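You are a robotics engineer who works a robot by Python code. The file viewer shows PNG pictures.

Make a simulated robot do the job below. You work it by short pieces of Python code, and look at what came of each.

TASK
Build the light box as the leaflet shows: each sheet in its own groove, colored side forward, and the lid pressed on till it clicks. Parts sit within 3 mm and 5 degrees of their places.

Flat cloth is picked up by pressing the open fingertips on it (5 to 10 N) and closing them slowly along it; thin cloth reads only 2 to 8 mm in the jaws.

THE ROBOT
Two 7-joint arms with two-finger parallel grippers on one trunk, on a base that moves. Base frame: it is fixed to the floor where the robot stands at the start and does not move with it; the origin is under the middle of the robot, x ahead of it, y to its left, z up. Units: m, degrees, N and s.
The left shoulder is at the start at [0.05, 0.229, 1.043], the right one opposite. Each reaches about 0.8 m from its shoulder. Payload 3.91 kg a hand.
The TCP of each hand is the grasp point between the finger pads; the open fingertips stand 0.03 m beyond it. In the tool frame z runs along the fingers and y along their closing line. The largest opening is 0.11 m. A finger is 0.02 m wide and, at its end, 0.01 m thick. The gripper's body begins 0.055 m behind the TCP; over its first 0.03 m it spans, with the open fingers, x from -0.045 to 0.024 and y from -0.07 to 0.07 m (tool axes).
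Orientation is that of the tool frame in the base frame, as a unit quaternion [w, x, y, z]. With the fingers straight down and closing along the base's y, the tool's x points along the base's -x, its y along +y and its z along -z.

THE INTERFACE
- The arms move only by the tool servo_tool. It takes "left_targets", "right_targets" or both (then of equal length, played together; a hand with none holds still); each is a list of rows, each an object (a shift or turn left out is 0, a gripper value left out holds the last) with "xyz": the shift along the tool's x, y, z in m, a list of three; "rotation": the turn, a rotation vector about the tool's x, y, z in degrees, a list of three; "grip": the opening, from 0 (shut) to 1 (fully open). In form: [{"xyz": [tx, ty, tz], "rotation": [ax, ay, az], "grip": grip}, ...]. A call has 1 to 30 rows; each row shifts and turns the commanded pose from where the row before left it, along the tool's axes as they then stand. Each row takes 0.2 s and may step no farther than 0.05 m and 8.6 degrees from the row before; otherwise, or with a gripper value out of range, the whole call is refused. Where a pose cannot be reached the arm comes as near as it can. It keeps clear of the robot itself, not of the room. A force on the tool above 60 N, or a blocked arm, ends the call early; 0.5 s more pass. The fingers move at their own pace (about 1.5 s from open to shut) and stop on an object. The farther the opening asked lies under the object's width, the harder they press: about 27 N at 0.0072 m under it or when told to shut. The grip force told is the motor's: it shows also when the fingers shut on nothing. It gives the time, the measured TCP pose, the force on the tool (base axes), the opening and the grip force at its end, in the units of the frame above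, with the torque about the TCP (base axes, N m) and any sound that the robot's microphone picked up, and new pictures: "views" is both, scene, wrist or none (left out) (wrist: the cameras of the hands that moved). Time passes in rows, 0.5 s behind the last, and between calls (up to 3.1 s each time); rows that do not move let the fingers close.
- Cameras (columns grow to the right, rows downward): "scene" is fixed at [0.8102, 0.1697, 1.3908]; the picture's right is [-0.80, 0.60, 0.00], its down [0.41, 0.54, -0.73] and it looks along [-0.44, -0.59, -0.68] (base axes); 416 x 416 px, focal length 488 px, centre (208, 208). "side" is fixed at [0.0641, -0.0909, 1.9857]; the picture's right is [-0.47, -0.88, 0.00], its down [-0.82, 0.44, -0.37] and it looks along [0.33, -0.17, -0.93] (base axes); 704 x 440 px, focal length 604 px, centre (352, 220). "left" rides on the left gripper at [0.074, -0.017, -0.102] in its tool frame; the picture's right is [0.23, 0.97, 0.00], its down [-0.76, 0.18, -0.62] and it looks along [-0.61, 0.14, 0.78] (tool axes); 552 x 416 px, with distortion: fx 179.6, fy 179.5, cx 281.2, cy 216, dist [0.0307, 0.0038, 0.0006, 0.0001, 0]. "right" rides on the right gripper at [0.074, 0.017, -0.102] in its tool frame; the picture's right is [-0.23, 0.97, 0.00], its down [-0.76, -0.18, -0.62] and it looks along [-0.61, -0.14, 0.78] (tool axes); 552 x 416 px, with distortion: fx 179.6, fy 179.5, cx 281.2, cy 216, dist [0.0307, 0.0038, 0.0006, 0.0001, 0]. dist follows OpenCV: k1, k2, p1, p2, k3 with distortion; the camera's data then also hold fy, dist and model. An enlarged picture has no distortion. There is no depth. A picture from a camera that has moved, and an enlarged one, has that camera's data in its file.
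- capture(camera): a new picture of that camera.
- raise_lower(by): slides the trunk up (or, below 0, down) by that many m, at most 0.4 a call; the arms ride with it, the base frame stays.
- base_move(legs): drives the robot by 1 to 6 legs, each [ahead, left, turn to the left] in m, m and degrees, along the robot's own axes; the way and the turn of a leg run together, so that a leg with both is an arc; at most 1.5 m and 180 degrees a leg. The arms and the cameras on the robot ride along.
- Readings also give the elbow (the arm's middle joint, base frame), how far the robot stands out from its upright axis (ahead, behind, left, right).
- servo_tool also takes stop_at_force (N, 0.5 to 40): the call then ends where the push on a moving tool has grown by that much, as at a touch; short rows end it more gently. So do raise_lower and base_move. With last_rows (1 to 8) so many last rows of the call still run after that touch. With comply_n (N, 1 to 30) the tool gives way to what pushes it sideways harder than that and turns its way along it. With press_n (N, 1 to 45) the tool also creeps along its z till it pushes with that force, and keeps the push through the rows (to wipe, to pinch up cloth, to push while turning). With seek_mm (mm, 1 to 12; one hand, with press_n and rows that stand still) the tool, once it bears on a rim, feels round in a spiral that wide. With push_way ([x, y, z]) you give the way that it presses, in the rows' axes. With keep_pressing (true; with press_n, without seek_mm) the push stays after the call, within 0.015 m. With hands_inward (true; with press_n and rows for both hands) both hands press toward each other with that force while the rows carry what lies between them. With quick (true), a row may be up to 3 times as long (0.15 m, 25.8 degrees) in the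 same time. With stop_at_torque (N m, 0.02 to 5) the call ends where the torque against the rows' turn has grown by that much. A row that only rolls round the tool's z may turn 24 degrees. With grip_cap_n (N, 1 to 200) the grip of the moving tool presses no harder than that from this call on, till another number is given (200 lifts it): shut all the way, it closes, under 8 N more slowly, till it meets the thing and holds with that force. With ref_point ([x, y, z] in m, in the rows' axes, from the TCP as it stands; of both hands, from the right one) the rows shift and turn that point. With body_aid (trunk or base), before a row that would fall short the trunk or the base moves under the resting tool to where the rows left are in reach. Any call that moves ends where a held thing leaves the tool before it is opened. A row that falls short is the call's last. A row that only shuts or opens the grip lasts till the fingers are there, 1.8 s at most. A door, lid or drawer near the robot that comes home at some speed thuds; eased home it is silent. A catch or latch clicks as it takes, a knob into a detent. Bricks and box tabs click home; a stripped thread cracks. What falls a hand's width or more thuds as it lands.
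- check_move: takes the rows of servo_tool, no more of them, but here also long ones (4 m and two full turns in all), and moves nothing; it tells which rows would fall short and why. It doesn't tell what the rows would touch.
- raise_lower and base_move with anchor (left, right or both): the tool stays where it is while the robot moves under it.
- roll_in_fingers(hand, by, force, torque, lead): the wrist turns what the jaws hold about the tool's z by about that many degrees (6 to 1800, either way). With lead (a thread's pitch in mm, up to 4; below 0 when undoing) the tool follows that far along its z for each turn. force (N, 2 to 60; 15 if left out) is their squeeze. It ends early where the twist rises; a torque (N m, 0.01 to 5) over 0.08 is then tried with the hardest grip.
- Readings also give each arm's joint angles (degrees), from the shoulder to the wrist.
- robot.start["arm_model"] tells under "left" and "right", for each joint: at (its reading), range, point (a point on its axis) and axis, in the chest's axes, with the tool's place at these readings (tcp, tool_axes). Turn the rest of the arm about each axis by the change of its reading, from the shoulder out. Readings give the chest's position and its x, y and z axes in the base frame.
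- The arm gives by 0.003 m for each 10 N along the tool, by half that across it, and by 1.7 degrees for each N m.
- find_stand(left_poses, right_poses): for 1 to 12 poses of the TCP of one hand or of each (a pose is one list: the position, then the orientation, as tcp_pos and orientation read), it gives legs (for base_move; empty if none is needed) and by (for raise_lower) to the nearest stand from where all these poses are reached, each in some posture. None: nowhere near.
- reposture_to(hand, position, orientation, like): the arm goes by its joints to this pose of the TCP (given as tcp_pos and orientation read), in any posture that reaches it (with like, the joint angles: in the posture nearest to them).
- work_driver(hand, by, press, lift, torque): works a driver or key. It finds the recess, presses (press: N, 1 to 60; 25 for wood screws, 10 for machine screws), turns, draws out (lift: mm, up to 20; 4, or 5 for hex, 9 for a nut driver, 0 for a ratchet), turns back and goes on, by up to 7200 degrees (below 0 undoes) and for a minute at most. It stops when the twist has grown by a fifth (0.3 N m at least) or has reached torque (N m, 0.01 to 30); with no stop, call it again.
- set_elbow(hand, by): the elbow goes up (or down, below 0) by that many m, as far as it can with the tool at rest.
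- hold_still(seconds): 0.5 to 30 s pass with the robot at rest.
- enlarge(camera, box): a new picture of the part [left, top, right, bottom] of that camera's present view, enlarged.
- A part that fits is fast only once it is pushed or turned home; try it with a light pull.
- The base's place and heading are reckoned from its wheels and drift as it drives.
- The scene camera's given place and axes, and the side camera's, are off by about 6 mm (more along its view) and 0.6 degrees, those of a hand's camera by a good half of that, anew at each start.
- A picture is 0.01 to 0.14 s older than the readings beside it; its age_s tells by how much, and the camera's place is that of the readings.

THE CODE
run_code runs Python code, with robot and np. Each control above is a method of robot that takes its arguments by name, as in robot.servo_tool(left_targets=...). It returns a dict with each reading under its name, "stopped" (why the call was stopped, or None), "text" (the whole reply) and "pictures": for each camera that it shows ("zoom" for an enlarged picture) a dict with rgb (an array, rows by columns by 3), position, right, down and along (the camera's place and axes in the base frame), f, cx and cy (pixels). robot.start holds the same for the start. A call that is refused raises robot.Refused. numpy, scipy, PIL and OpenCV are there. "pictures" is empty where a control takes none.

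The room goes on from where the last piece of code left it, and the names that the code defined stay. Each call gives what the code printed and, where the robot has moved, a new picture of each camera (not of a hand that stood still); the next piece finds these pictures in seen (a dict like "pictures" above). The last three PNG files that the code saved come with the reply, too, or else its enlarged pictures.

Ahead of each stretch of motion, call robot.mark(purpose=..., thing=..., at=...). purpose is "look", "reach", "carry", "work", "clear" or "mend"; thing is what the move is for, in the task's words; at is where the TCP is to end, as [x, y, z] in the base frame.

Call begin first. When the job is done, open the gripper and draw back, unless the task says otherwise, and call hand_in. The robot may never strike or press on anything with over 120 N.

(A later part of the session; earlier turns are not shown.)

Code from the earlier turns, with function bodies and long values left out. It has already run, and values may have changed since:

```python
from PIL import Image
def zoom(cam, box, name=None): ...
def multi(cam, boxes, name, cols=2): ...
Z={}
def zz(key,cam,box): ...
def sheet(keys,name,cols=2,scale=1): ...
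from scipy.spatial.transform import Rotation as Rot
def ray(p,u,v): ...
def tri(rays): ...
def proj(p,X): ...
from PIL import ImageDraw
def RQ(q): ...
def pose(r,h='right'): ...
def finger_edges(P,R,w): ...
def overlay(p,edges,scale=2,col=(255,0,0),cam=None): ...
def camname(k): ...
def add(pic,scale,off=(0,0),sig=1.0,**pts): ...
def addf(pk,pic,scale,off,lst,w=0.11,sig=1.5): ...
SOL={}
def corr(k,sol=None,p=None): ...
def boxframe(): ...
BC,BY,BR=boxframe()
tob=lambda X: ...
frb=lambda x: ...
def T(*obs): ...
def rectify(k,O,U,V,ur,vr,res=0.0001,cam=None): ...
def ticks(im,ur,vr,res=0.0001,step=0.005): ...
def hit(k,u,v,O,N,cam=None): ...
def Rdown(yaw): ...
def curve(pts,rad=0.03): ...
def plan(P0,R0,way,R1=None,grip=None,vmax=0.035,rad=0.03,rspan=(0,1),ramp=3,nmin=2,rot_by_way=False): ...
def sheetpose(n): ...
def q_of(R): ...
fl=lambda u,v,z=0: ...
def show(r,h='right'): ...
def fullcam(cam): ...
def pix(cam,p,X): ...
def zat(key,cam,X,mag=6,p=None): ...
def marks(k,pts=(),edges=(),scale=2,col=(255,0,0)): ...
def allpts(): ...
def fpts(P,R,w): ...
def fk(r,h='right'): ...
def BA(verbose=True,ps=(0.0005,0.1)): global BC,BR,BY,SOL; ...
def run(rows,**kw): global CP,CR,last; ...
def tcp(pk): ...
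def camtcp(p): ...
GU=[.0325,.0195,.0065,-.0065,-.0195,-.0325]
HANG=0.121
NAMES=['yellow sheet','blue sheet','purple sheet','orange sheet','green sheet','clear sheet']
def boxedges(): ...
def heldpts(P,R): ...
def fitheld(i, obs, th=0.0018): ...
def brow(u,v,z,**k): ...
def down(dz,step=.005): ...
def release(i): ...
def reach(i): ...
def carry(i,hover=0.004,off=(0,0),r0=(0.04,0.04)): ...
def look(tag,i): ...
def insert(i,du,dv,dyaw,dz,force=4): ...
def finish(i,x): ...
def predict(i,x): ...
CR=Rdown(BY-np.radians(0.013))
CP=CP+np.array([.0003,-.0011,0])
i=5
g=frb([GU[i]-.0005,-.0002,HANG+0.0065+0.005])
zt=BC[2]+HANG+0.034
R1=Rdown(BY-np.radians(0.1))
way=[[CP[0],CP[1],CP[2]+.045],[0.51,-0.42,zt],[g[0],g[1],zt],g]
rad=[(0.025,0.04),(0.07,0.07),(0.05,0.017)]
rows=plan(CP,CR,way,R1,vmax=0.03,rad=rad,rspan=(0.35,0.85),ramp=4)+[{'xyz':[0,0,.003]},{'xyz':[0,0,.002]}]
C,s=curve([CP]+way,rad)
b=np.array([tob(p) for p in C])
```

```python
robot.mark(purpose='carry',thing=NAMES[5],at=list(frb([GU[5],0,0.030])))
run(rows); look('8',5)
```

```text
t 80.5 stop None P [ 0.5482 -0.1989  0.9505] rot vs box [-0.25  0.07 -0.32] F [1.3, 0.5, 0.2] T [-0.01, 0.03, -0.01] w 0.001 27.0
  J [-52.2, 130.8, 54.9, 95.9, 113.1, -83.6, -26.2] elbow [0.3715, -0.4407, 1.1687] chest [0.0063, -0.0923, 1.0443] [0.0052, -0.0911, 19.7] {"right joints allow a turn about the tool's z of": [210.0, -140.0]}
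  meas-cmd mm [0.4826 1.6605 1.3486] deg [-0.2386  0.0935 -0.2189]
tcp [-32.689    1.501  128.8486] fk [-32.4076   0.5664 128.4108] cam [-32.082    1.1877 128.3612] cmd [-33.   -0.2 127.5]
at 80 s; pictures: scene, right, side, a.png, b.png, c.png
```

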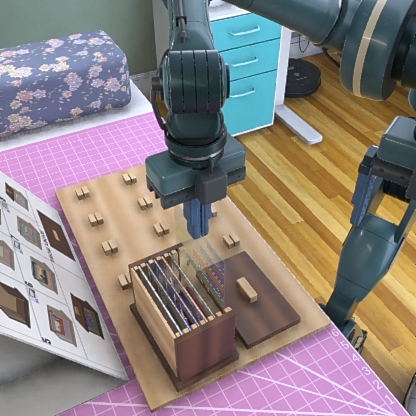

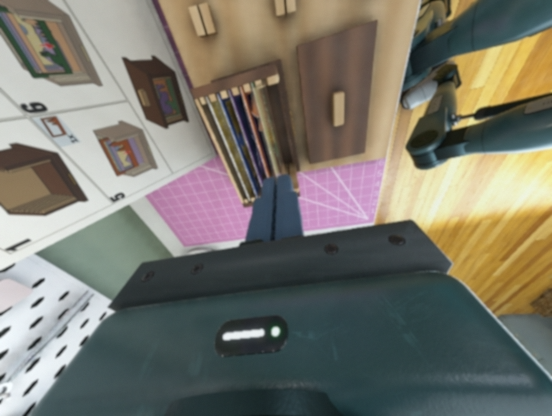

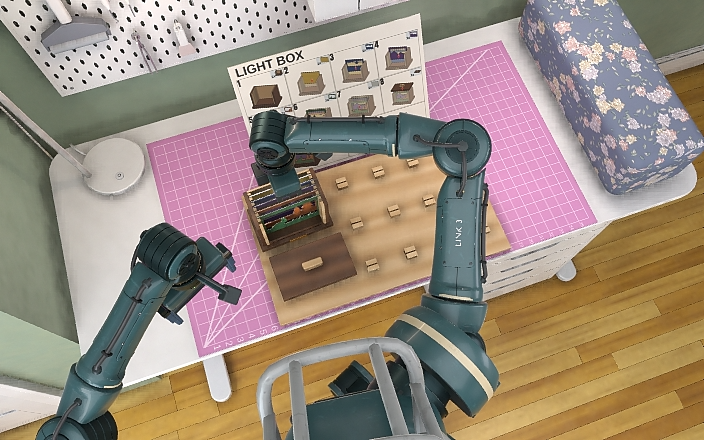

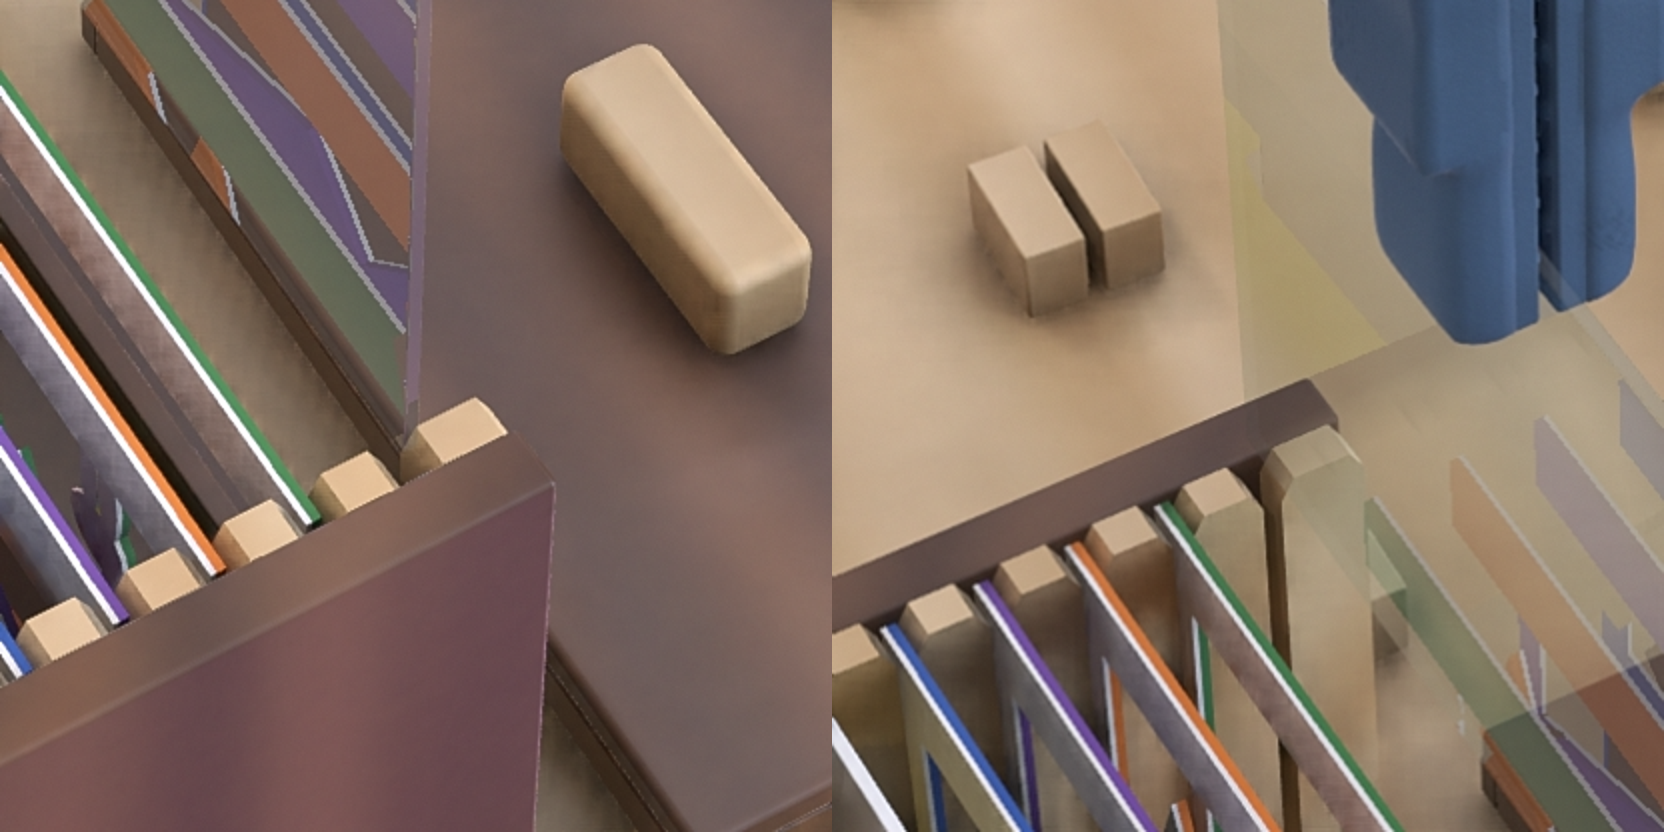

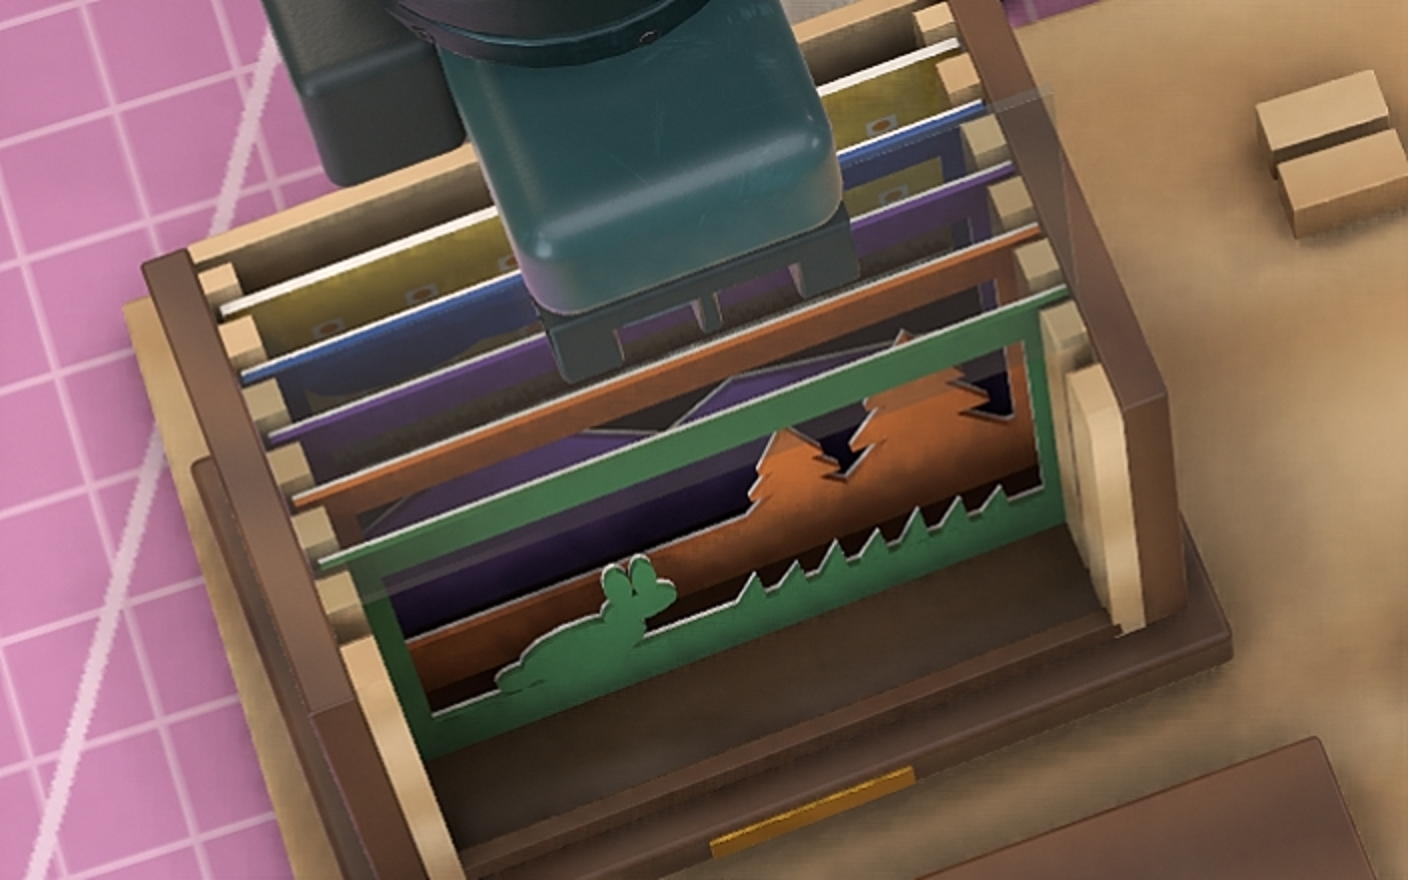

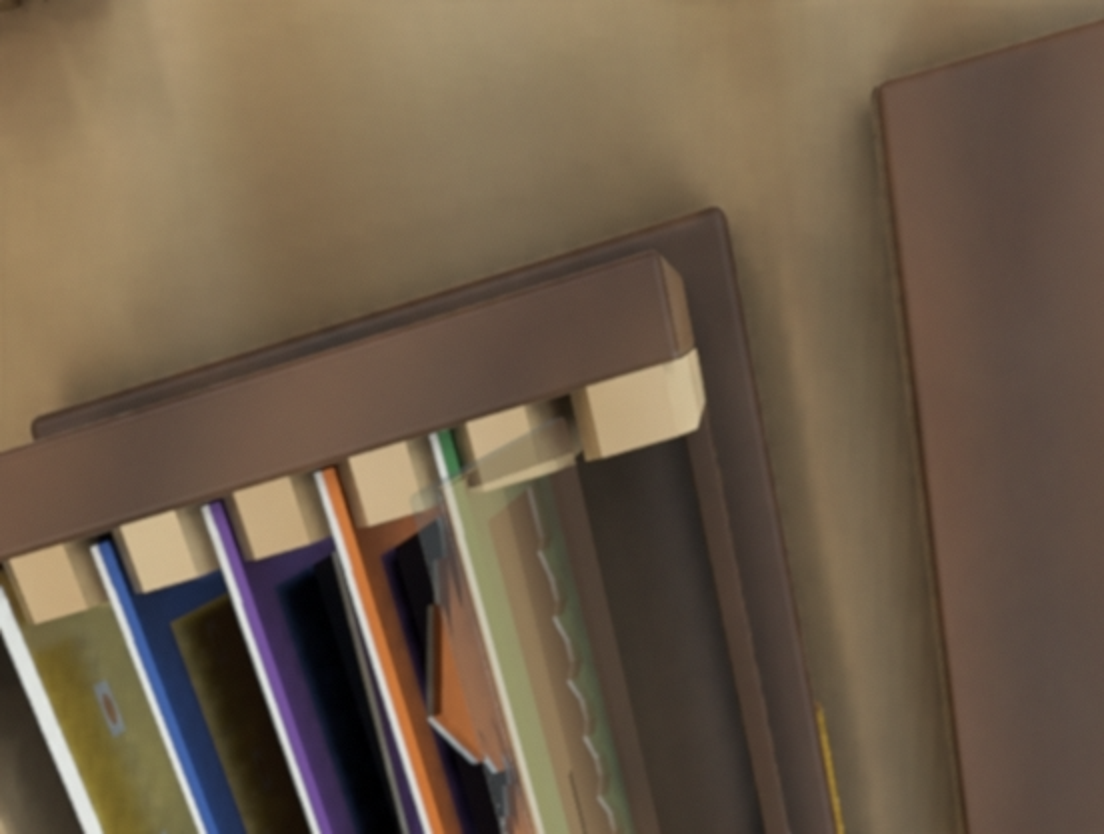

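```python
obs=[('sd_8','TL',1,235,383),('sd_8','TR',1,1053,87),('sd_8','BL',-1,335,615),('sd_8','BR',-1,1087,339),('sc_8L','BL',1,402,448),('sc_8R','BR',1,415,438)]
x=fitheld(5,obs,th=.002); predict(5,x)
def crop(k,u,v,h=25,m=10):
    u0,v0=int(round(u/2))-h,int(round(v/2))-h; a=Z[k]['rgb'][v0:v0+2*h,u0:u0+2*h].astype(float)
    lo,hi=np.percentile(a,2),np.percentile(a,90); a=np.clip((a-lo)/(hi-lo),0,1)*255
    im=Image.fromarray(a.astype(np.uint8)).resize((2*h*m,2*h*m),Image.BICUBIC); d=ImageDraw.Draw(im); X,Y=(u/2-u0)*m,(v/2-v0)*m
    d.ellipse([X-3,Y-3,X+3,Y+3],outline=(0,255,255)); return np.array(im)
sheet([crop(k,u,v) for k,_,_,u,v in obs],'a.png',cols=3)
```

```text
off groove mm [0.4389 0.1895 6.0598] rot deg [-0.1331 -0.6771 -0.4407] res [ 1.3 -0.5 -0.3  0.1 -1.2  1.1 -0.3  0.8 -0.1  0.6 -0.9 -1.2]
predicted settled offset mm [-0.2536 -0.877 ]
at 80 s; pictures: a.png
```

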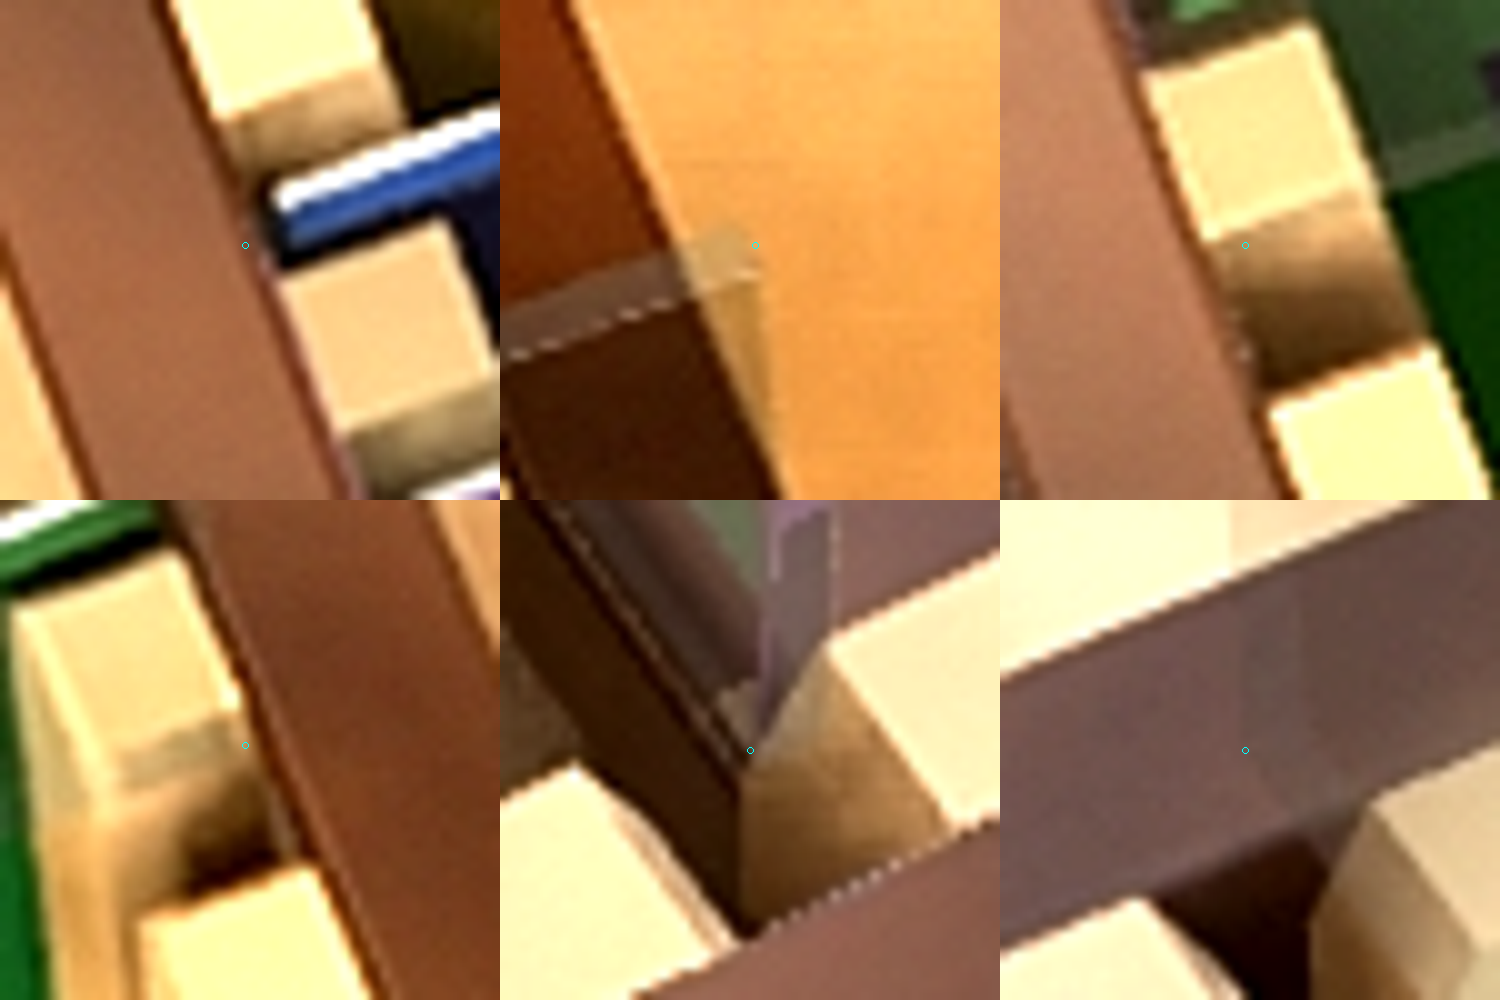

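```python
obs=[('sd_8','TR',1,1051,82),('sd_8','TR',-1,1054,92),('sd_8','BL',-1,328,617),('sd_8','BR',-1,1085,338),('sc_8L','BL',1,403,451),('sc_8R','BR',1,415,438)]
x=fitheld(5,obs,th=.002)
d=-(x[:2]-[GU[5],0])*0.55; print(d); assert np.abs(d).max()<.001
insert(5,d[0],d[1],0.2,tob(CP)[2]-0.0300,force=5)
if not last['stopped']: release(5)
```

```text
off groove mm [0.6029 0.6408 6.3664] rot deg [ 0.0747 -0.2015 -0.445 ] res [-0.7  0.   0.   0.2  0.7 -0.4 -0.7  1.3 -0.1 -0.5 -0.7  0. ]
[-0.0003 -0.0004]
t 85.2 stop None P [ 0.547  -0.2013  0.8514] rot vs box [-0.08 -0.09  0.17] F [1.8, -0.7, 0.1] T [0.02, -0.08, -0.03] w 0.001 26.7
  J [-56.7, 133.3, 42.8, 99.2, 110.1, -66.7, -25.5] elbow [0.3901, -0.4274, 1.1522] chest [0.0063, -0.0923, 1.044] [0.0052, -0.0911, 19.7] {"right joints allow a turn about the tool's z of": [200.0, -150.0]}
  meas-cmd mm [-0.3519 -0.4224 -0.2514] deg [-0.085  -0.0769  0.0667]
tcp [-33.6384  -1.0087  29.7486] fk [-33.4302  -1.1469  29.2245] cmd [-33.3313  -0.5527  30.    ]
t 85.8 stop None P [ 0.5451 -0.202   0.8495] rot vs box [-0.16 -0.01  0.17] F [1.4, -0.3, 0.4] T [0.02, -0.03, -0.01] w 0.0077 0.1
  J [-56.7, 133.3, 42.8, 99.4, 110.1, -66.7, -25.3] elbow [0.3883, -0.4289, 1.1571] chest [0.0063, -0.0923, 1.0438] [0.0051, -0.0911, 19.7] {'left_mean force': [0.18, -0.17, -0.23], 'right_mean force': [1.04, -0.2, 0.2], "right joints allow a turn about the tool's z of": [200.0, -150.0]}
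  meas-cmd mm [-2.2519 -1.1224 -2.1514] deg [-0.1619  0.0081  0.0667]
[]
at 86 s; pictures: scene, right, side, a.png
```

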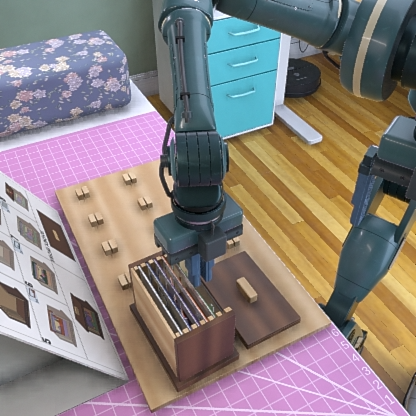

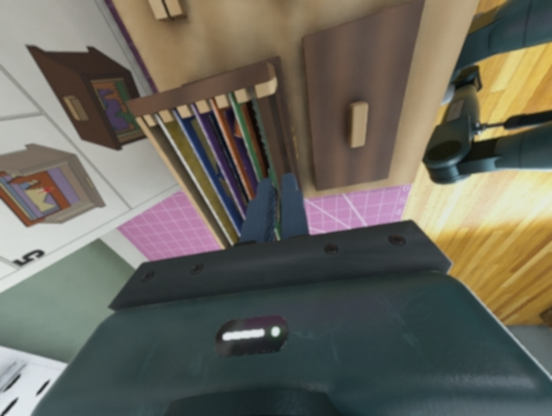

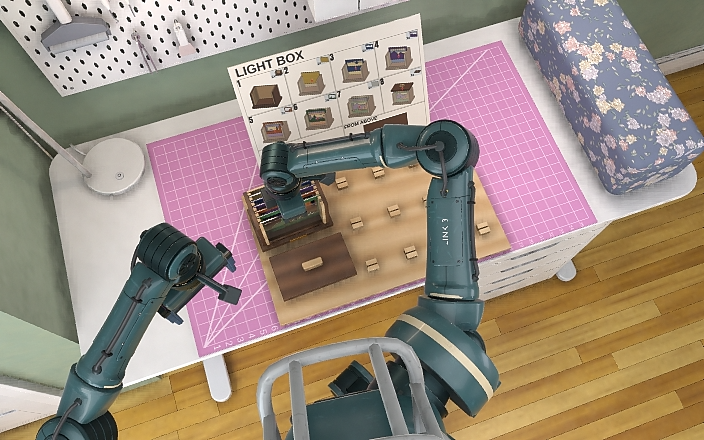

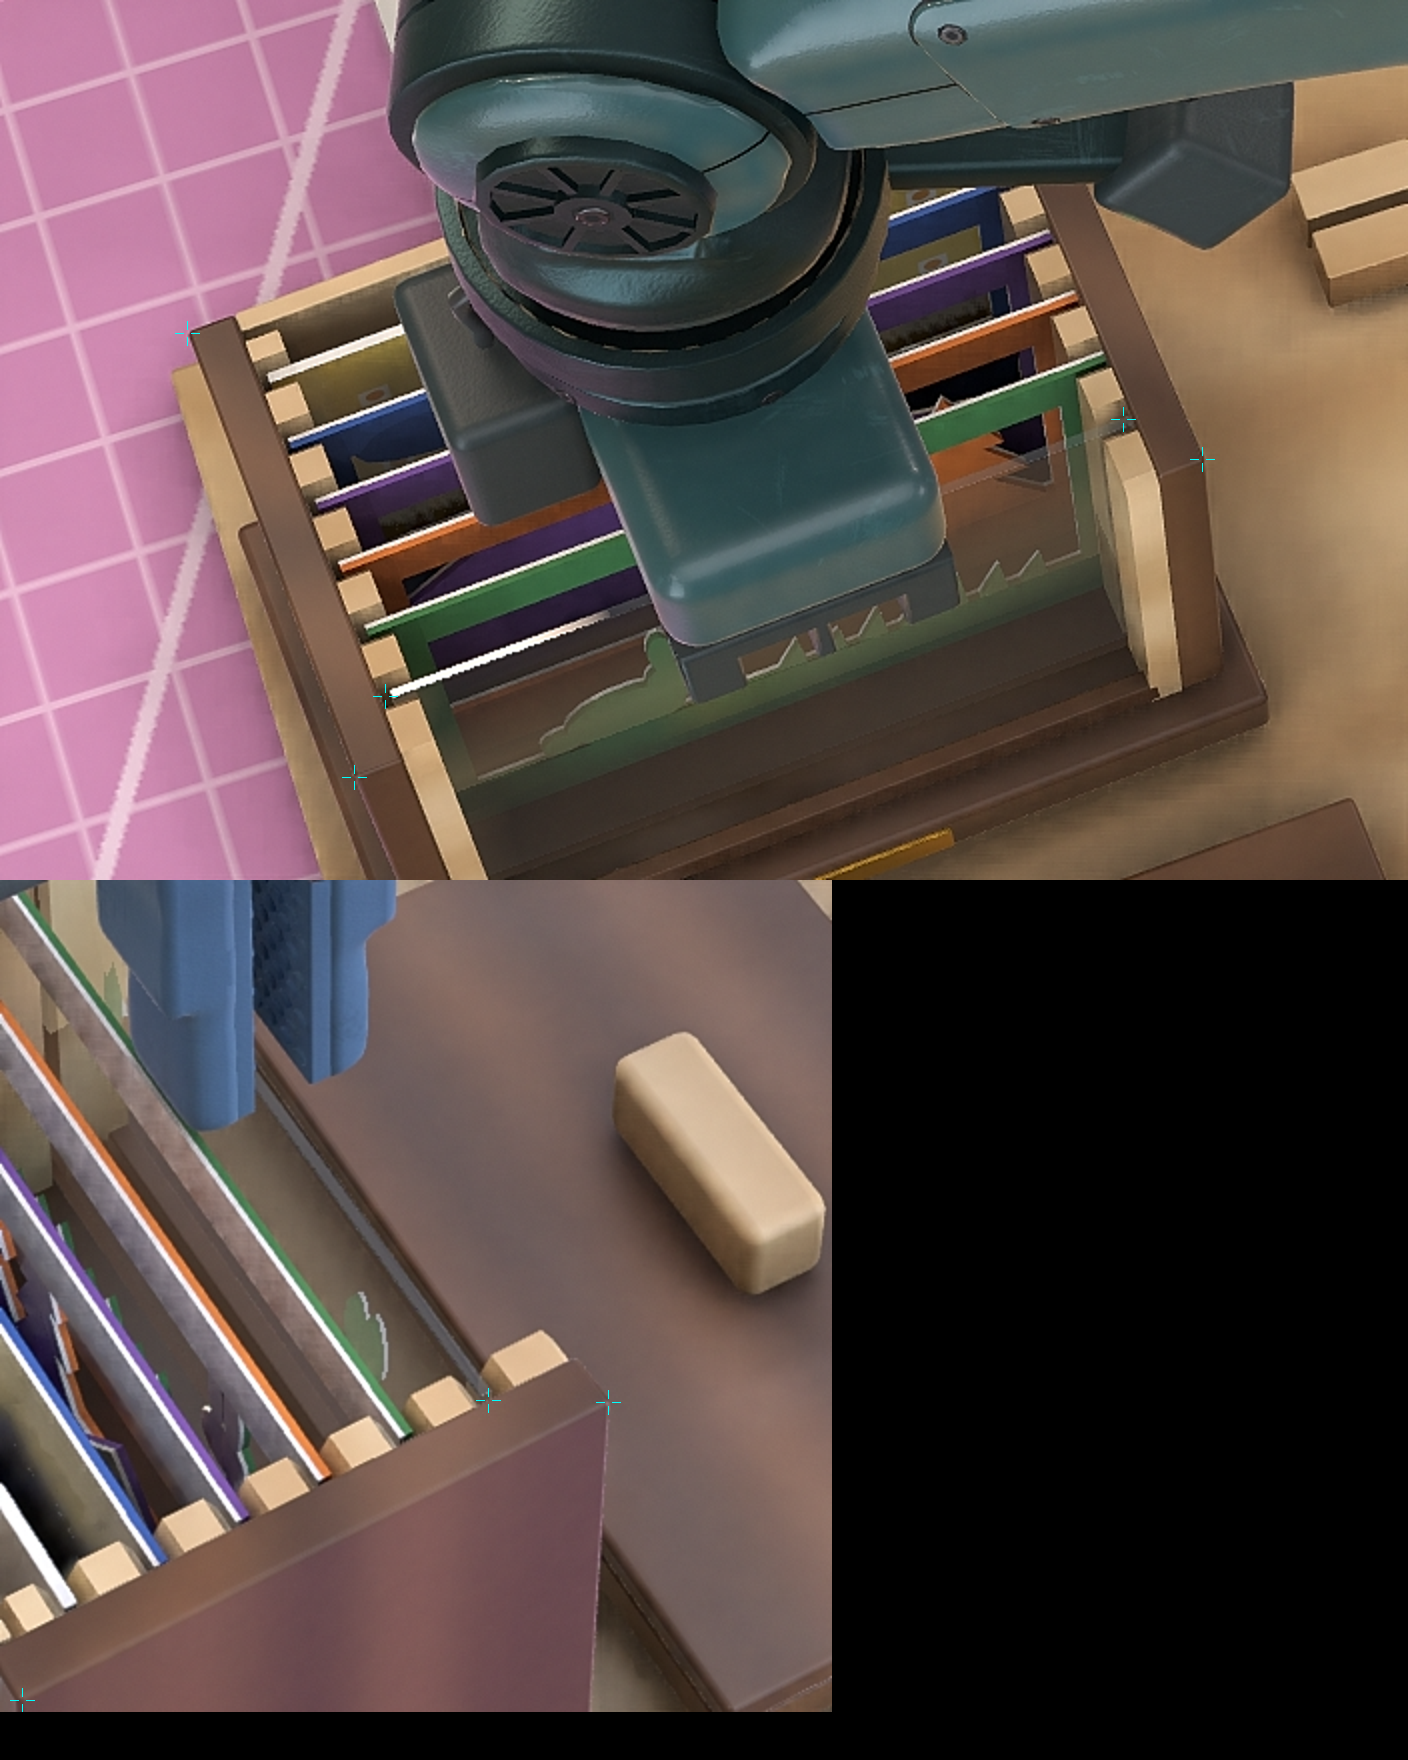

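```python
D=[SOL[n] for n in ('D_BL','D_BR','D_FR','D_FL')]; LC=np.mean(D,0); v=D[0]-D[1]+D[3]-D[2]; u=D[0]-D[3]+D[1]-D[2]
d=np.array([v[1],-v[0]])*np.linalg.norm(v)+u[:2]*np.linalg.norm(u); LY=np.arctan2(d[1],d[0]); LR=Rot.from_euler('z',LY).as_matrix()
print(LC,np.degrees(LY),np.linalg.norm(u)/2,np.linalg.norm(v)/2,tob(LC))
def cub(C,R,hx,hy,z0,z1):
    c=[(hx,hy),(hx,-hy),(-hx,-hy),(-hx,hy)];E=[];f=lambda a,z:C+R@np.array([a[0],a[1],z])
    for i in range(4): E+=[(f(c[i],z0),f(c[i-1],z0)),(f(c[i],z1),f(c[i-1],z1)),(f(c[i],z0),f(c[i],z1))]
    return E
E=cub(LC,LR,.009,.022,0,.016)+cub(LC,LR,.0512,.0846,-.012,0)
zat('sd_l','side',LC); zat('sc_l','scene',LC,6); zat('sc_l2','scene',D[3]+[.02,0,0],6); zat('rl_a','right',LC,4);zat('ll_a','left',D[3]+[.03,-.03,0],4)
sheet([marks('sd_l',edges=E)],'a.png',cols=1); sheet([marks('sc_l',edges=E),marks('sc_l2'),marks('rl_a',edges=E,scale=1.5),marks('ll_a',scale=1.5)],'b.png')
```

```text
[ 0.4537 -0.1975  0.7174] -7.092850864719334 0.10209211319541488 0.16847151376441727 [-0.1268 -0.0068 -0.1043]
at 86 s; pictures: a.png, b.png
```

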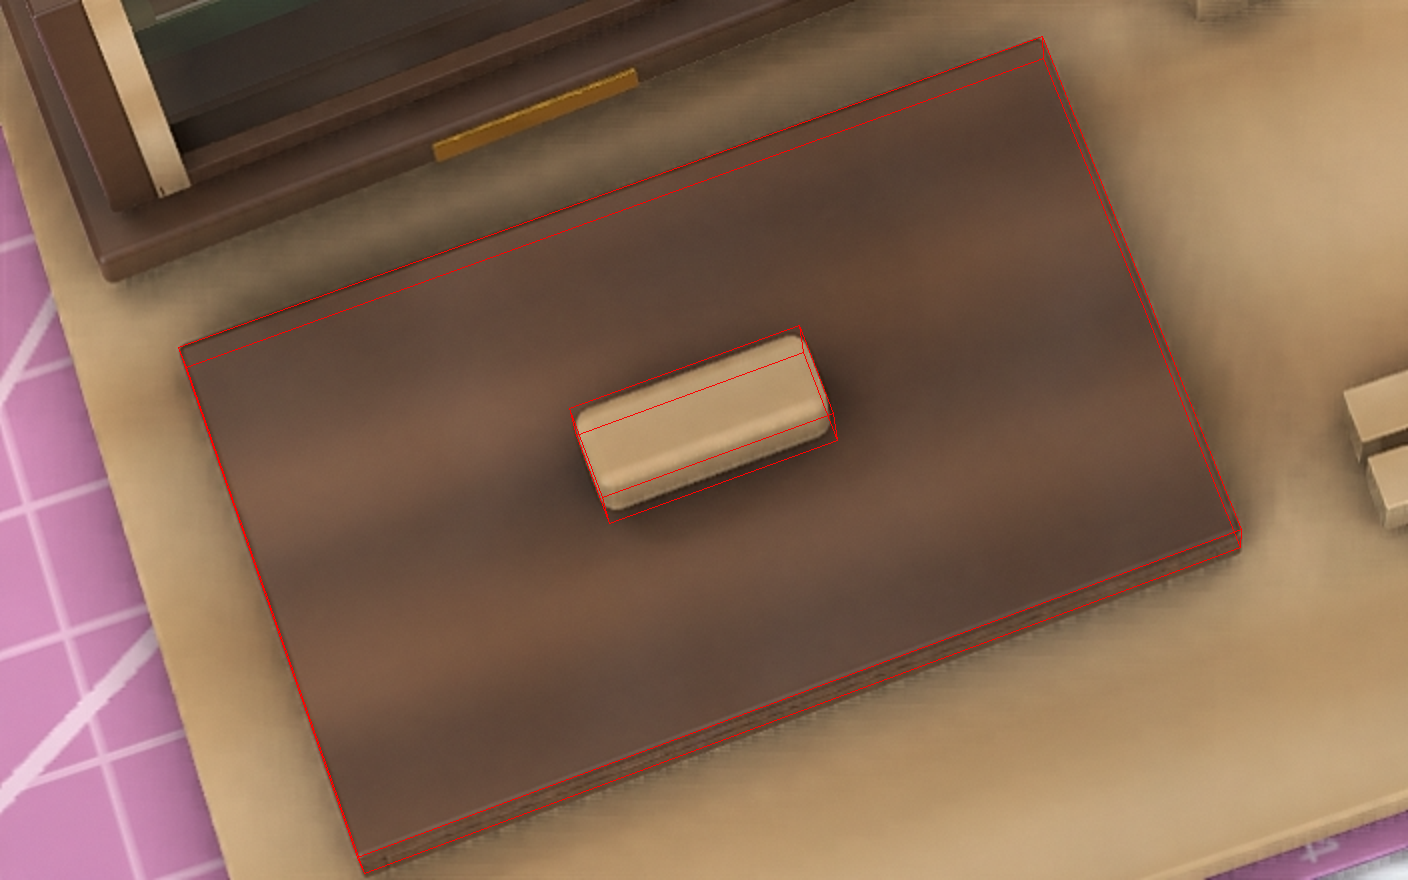

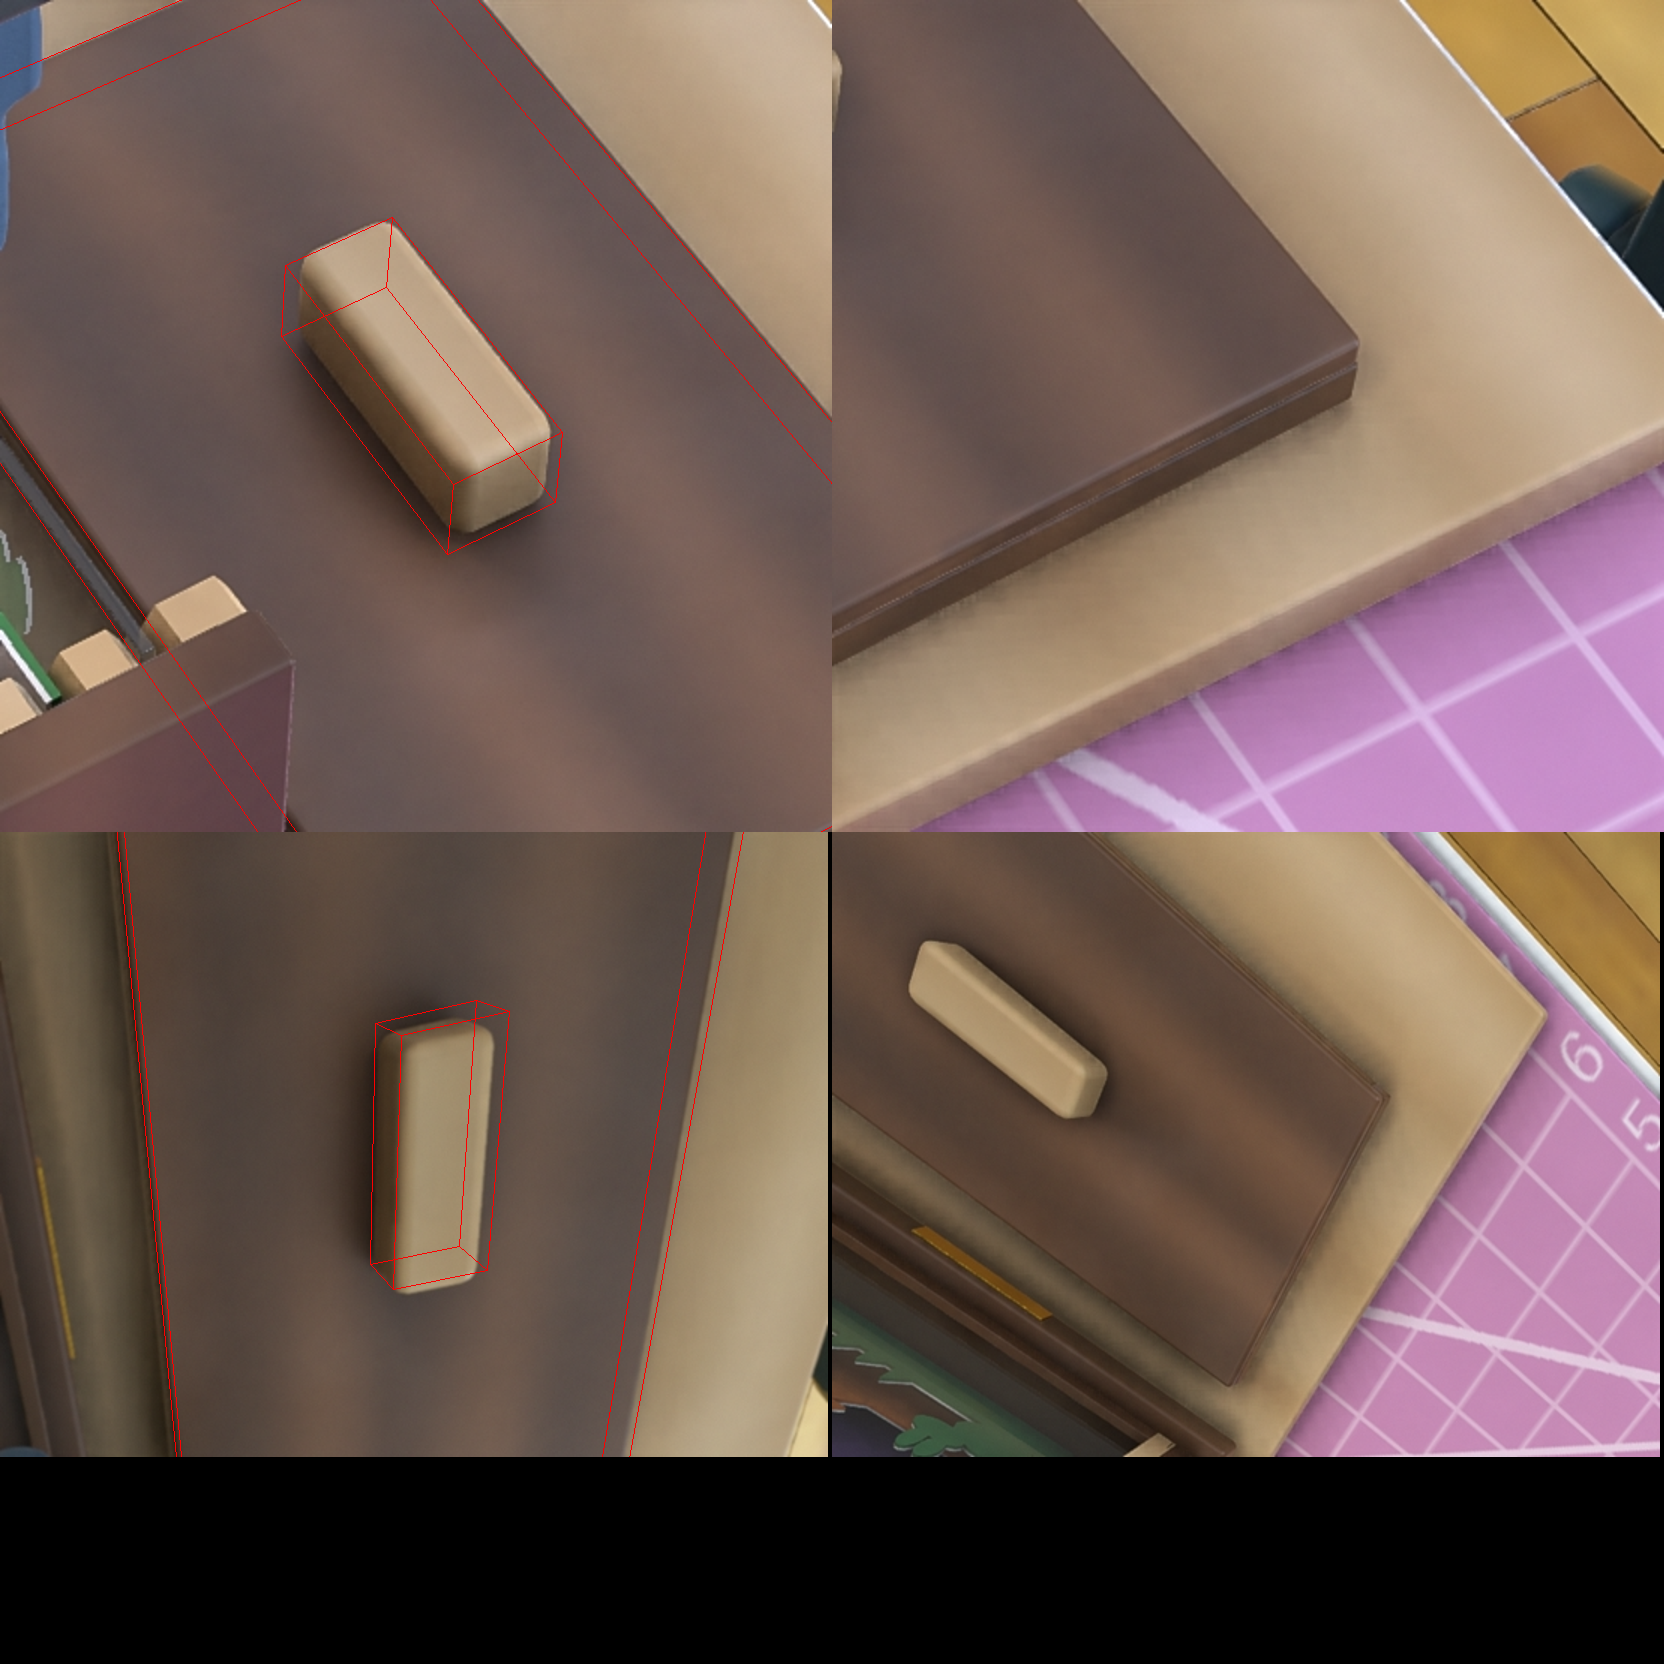

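```python
ZL=LC[2]+0.0025+0.030
rows=plan(CP,CR,[[CP[0],CP[1],0.878],[LC[0]-.0005,LC[1],0.878],[LC[0]-.0005,LC[1],ZL+.003]],Rdown(LY),grip=0.34,vmax=0.028,rad=[(0.018,0.03),(0.05,0.06)],ramp=4)+[{'xyz':[0,0,.003]}]
rows[0].pop('grip'); rows[1].pop('grip')
ck=robot.check_move(right_targets=rows)['text']; print(len(rows),ck); assert 'every row' in ck
robot.mark(purpose='reach',thing='lid',at=[LC[0],LC[1],ZL])
run(rows); print('fk-cmd',(fk(last)[0]-CP)*1000)
P,R=pose(last); zat('sc_l','scene',LC,5); zat('rl_a','right',LC,2.5); zat('ll_a','left',LC,4)
sheet([marks('sc_l'),marks('rl_a',scale=1.5),marks('ll_a',scale=1.5)],'a.png')
```

```text
13 every row is in reach
t 88.7 stop None P [ 0.4534 -0.1976  0.7662] rot vs box [ 0.13  0.66 -0.97] F [0.9, -12.6, 43.9] T [-0.03, 0.99, 0.27] w 0.0372 0.0
  J [-62.0, 132.2, 36.3, 117.3, 94.6, -53.6, -4.7] elbow [0.3918, -0.4324, 1.1315] chest [0.0039, -0.093, 1.0445] [0.0052, -0.0912, 19.7] {"right joints allow a turn about the tool's z of": [170.0, -170.0]}
  meas-cmd mm [ 0.1719 -0.065  16.3031] deg [0.2018 0.6368 0.2838]
fk-cmd [ 0.1364 -0.768  16.4686]
at 89 s; pictures: scene, right, side, a.png
```

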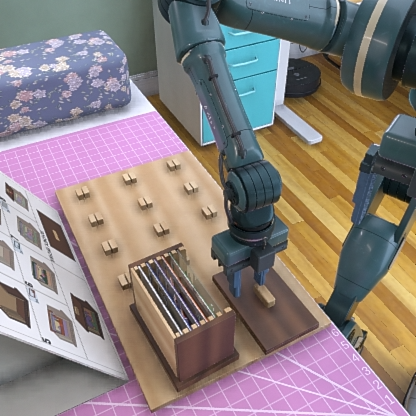

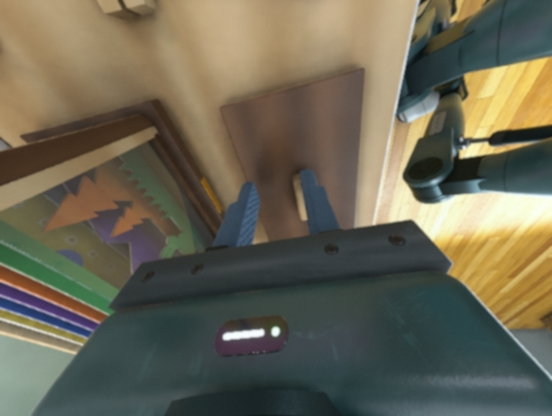

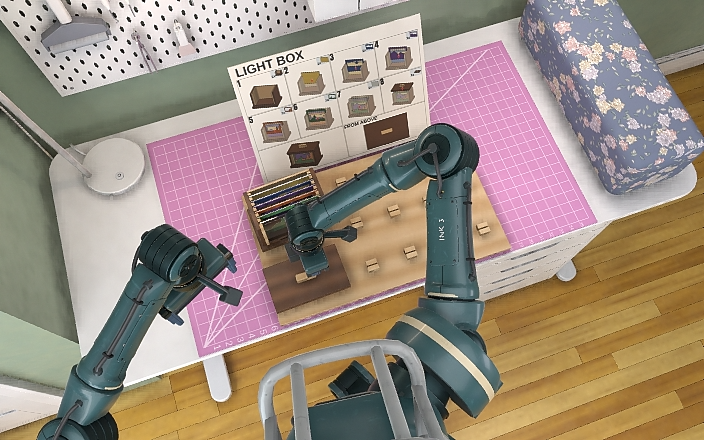

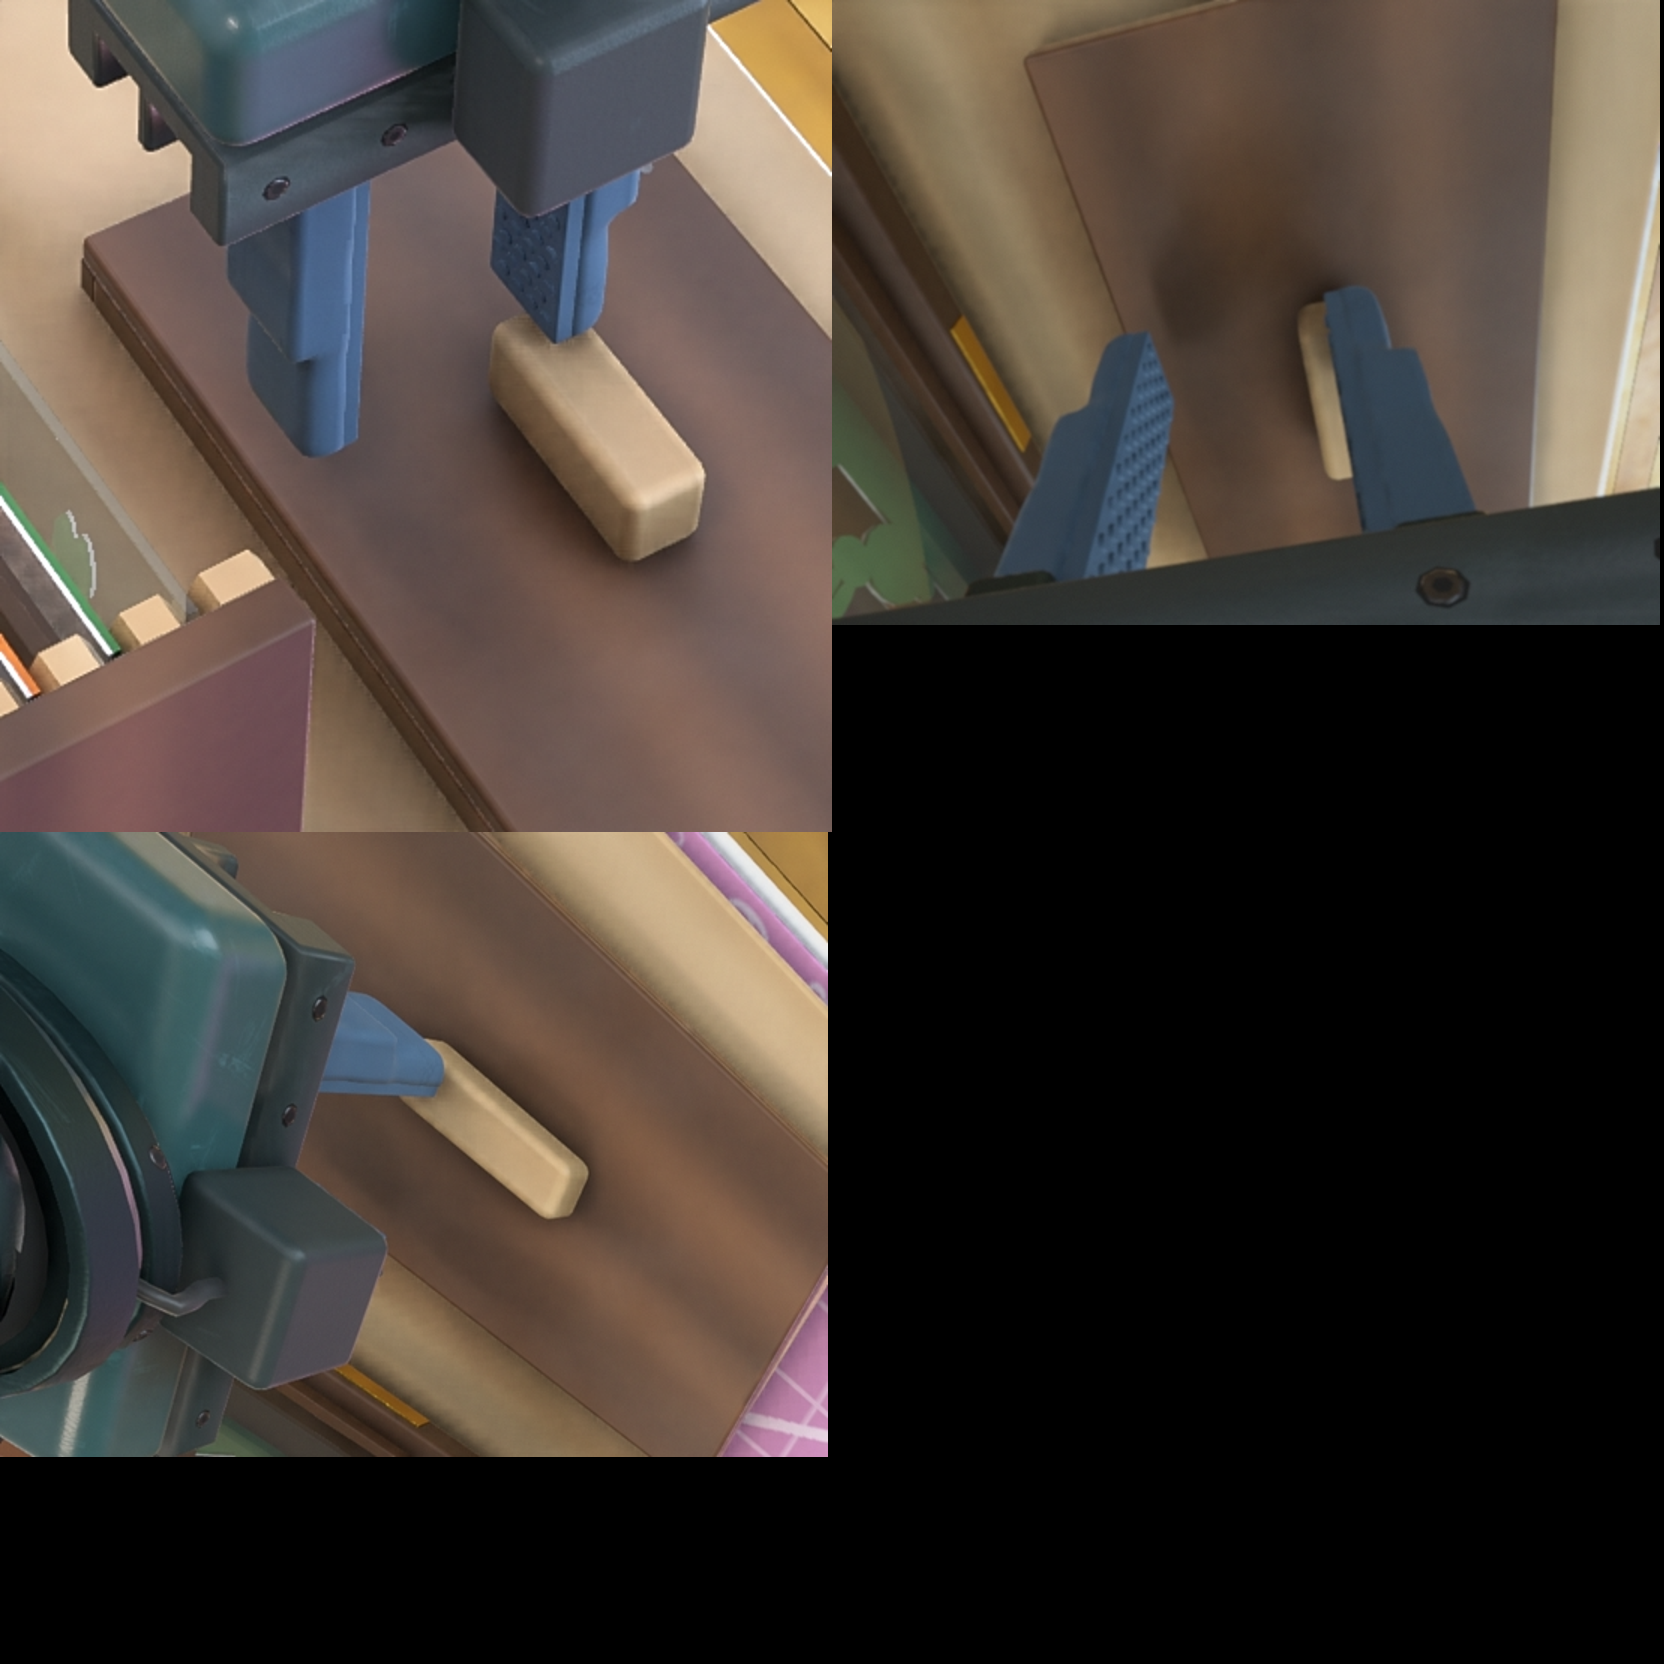

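```python
print(last['text'])
zat('sd_m','side',LC+[-.02,.02,0]); zat('sc_m','scene',LC+[-.02,.02,0],3.3); zat('sc_b','scene',BC+[0,0,-.03],2.7)
sheet([marks('sd_m',[SOL['LFO'],SOL['PlFL']])],'a.png',cols=1); sheet([marks('sc_m'),marks('sc_b',[SOL[n] for n in ('LFO','LBO','RBO','RFO','PlBL','PlBR','PlFL')])],'b.png')
```

```text
time_s: 88.7
left_tcp_pos: [0.4085, 0.0062, 1.0241]
left_orientation: [0.002, -0.172, 0.985, 0.0]
left_wrist_force: [1.0, 0.3, -1.0]
left_ft_torque: [0.0, -0.02, -0.01]
left_gripper_width: 0.11
left_gripper_force: 0.1
left_joint angles: [96.0, 2.4, -65.7, 82.6, 93.1, -115.1, 82.2]
left_elbow: [0.2656, 0.239, 1.0859]
right_tcp_pos: [0.4534, -0.1976, 0.7662]
right_orientation: [-0.003, -0.664, 0.748, 0.005]
right_wrist_force: [0.9, -12.6, 43.9]
right_ft_torque: [-0.03, 0.99, 0.27]
right_gripper_width: 0.0372
right_gripper_force: 0.0
right_joint angles: [-62.0, 132.2, 36.3, 117.3, 94.6, -53.6, -4.7]
right_elbow: [0.3918, -0.4324, 1.1315]
right joints allow a turn about the tool's z of: [170.0, -170.0]
trunk travel left (down, up): [-0.264, 0.239]
robot x, y, heading: [0.0052, -0.0912, 19.7]
stands out: [0.457, 0.295, 0.295, 0.524]
chest position: [0.0039, -0.093, 1.0445]
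chest axes: [[0.9411, 0.3381, 0.0032], [-0.3381, 0.9411, -0.0009], [-0.0033, -0.0002, 1.0]]
Traceback (most recent call last):
  File "code49", line 4, in <module>
    sheet([marks('sd_m',[SOL['LFO'],SOL['PlFL']])],'a.png',cols=1); sheet([marks('sc_m'),marks('sc_b',[SOL[n] for n in ('LFO','LBO','RBO','RFO','PlBL','PlBR','PlFL')])],'b.png')
                                                                                                       ~~~^^^
KeyError: 'PlBR'
at 89 s; pictures: a.png
```

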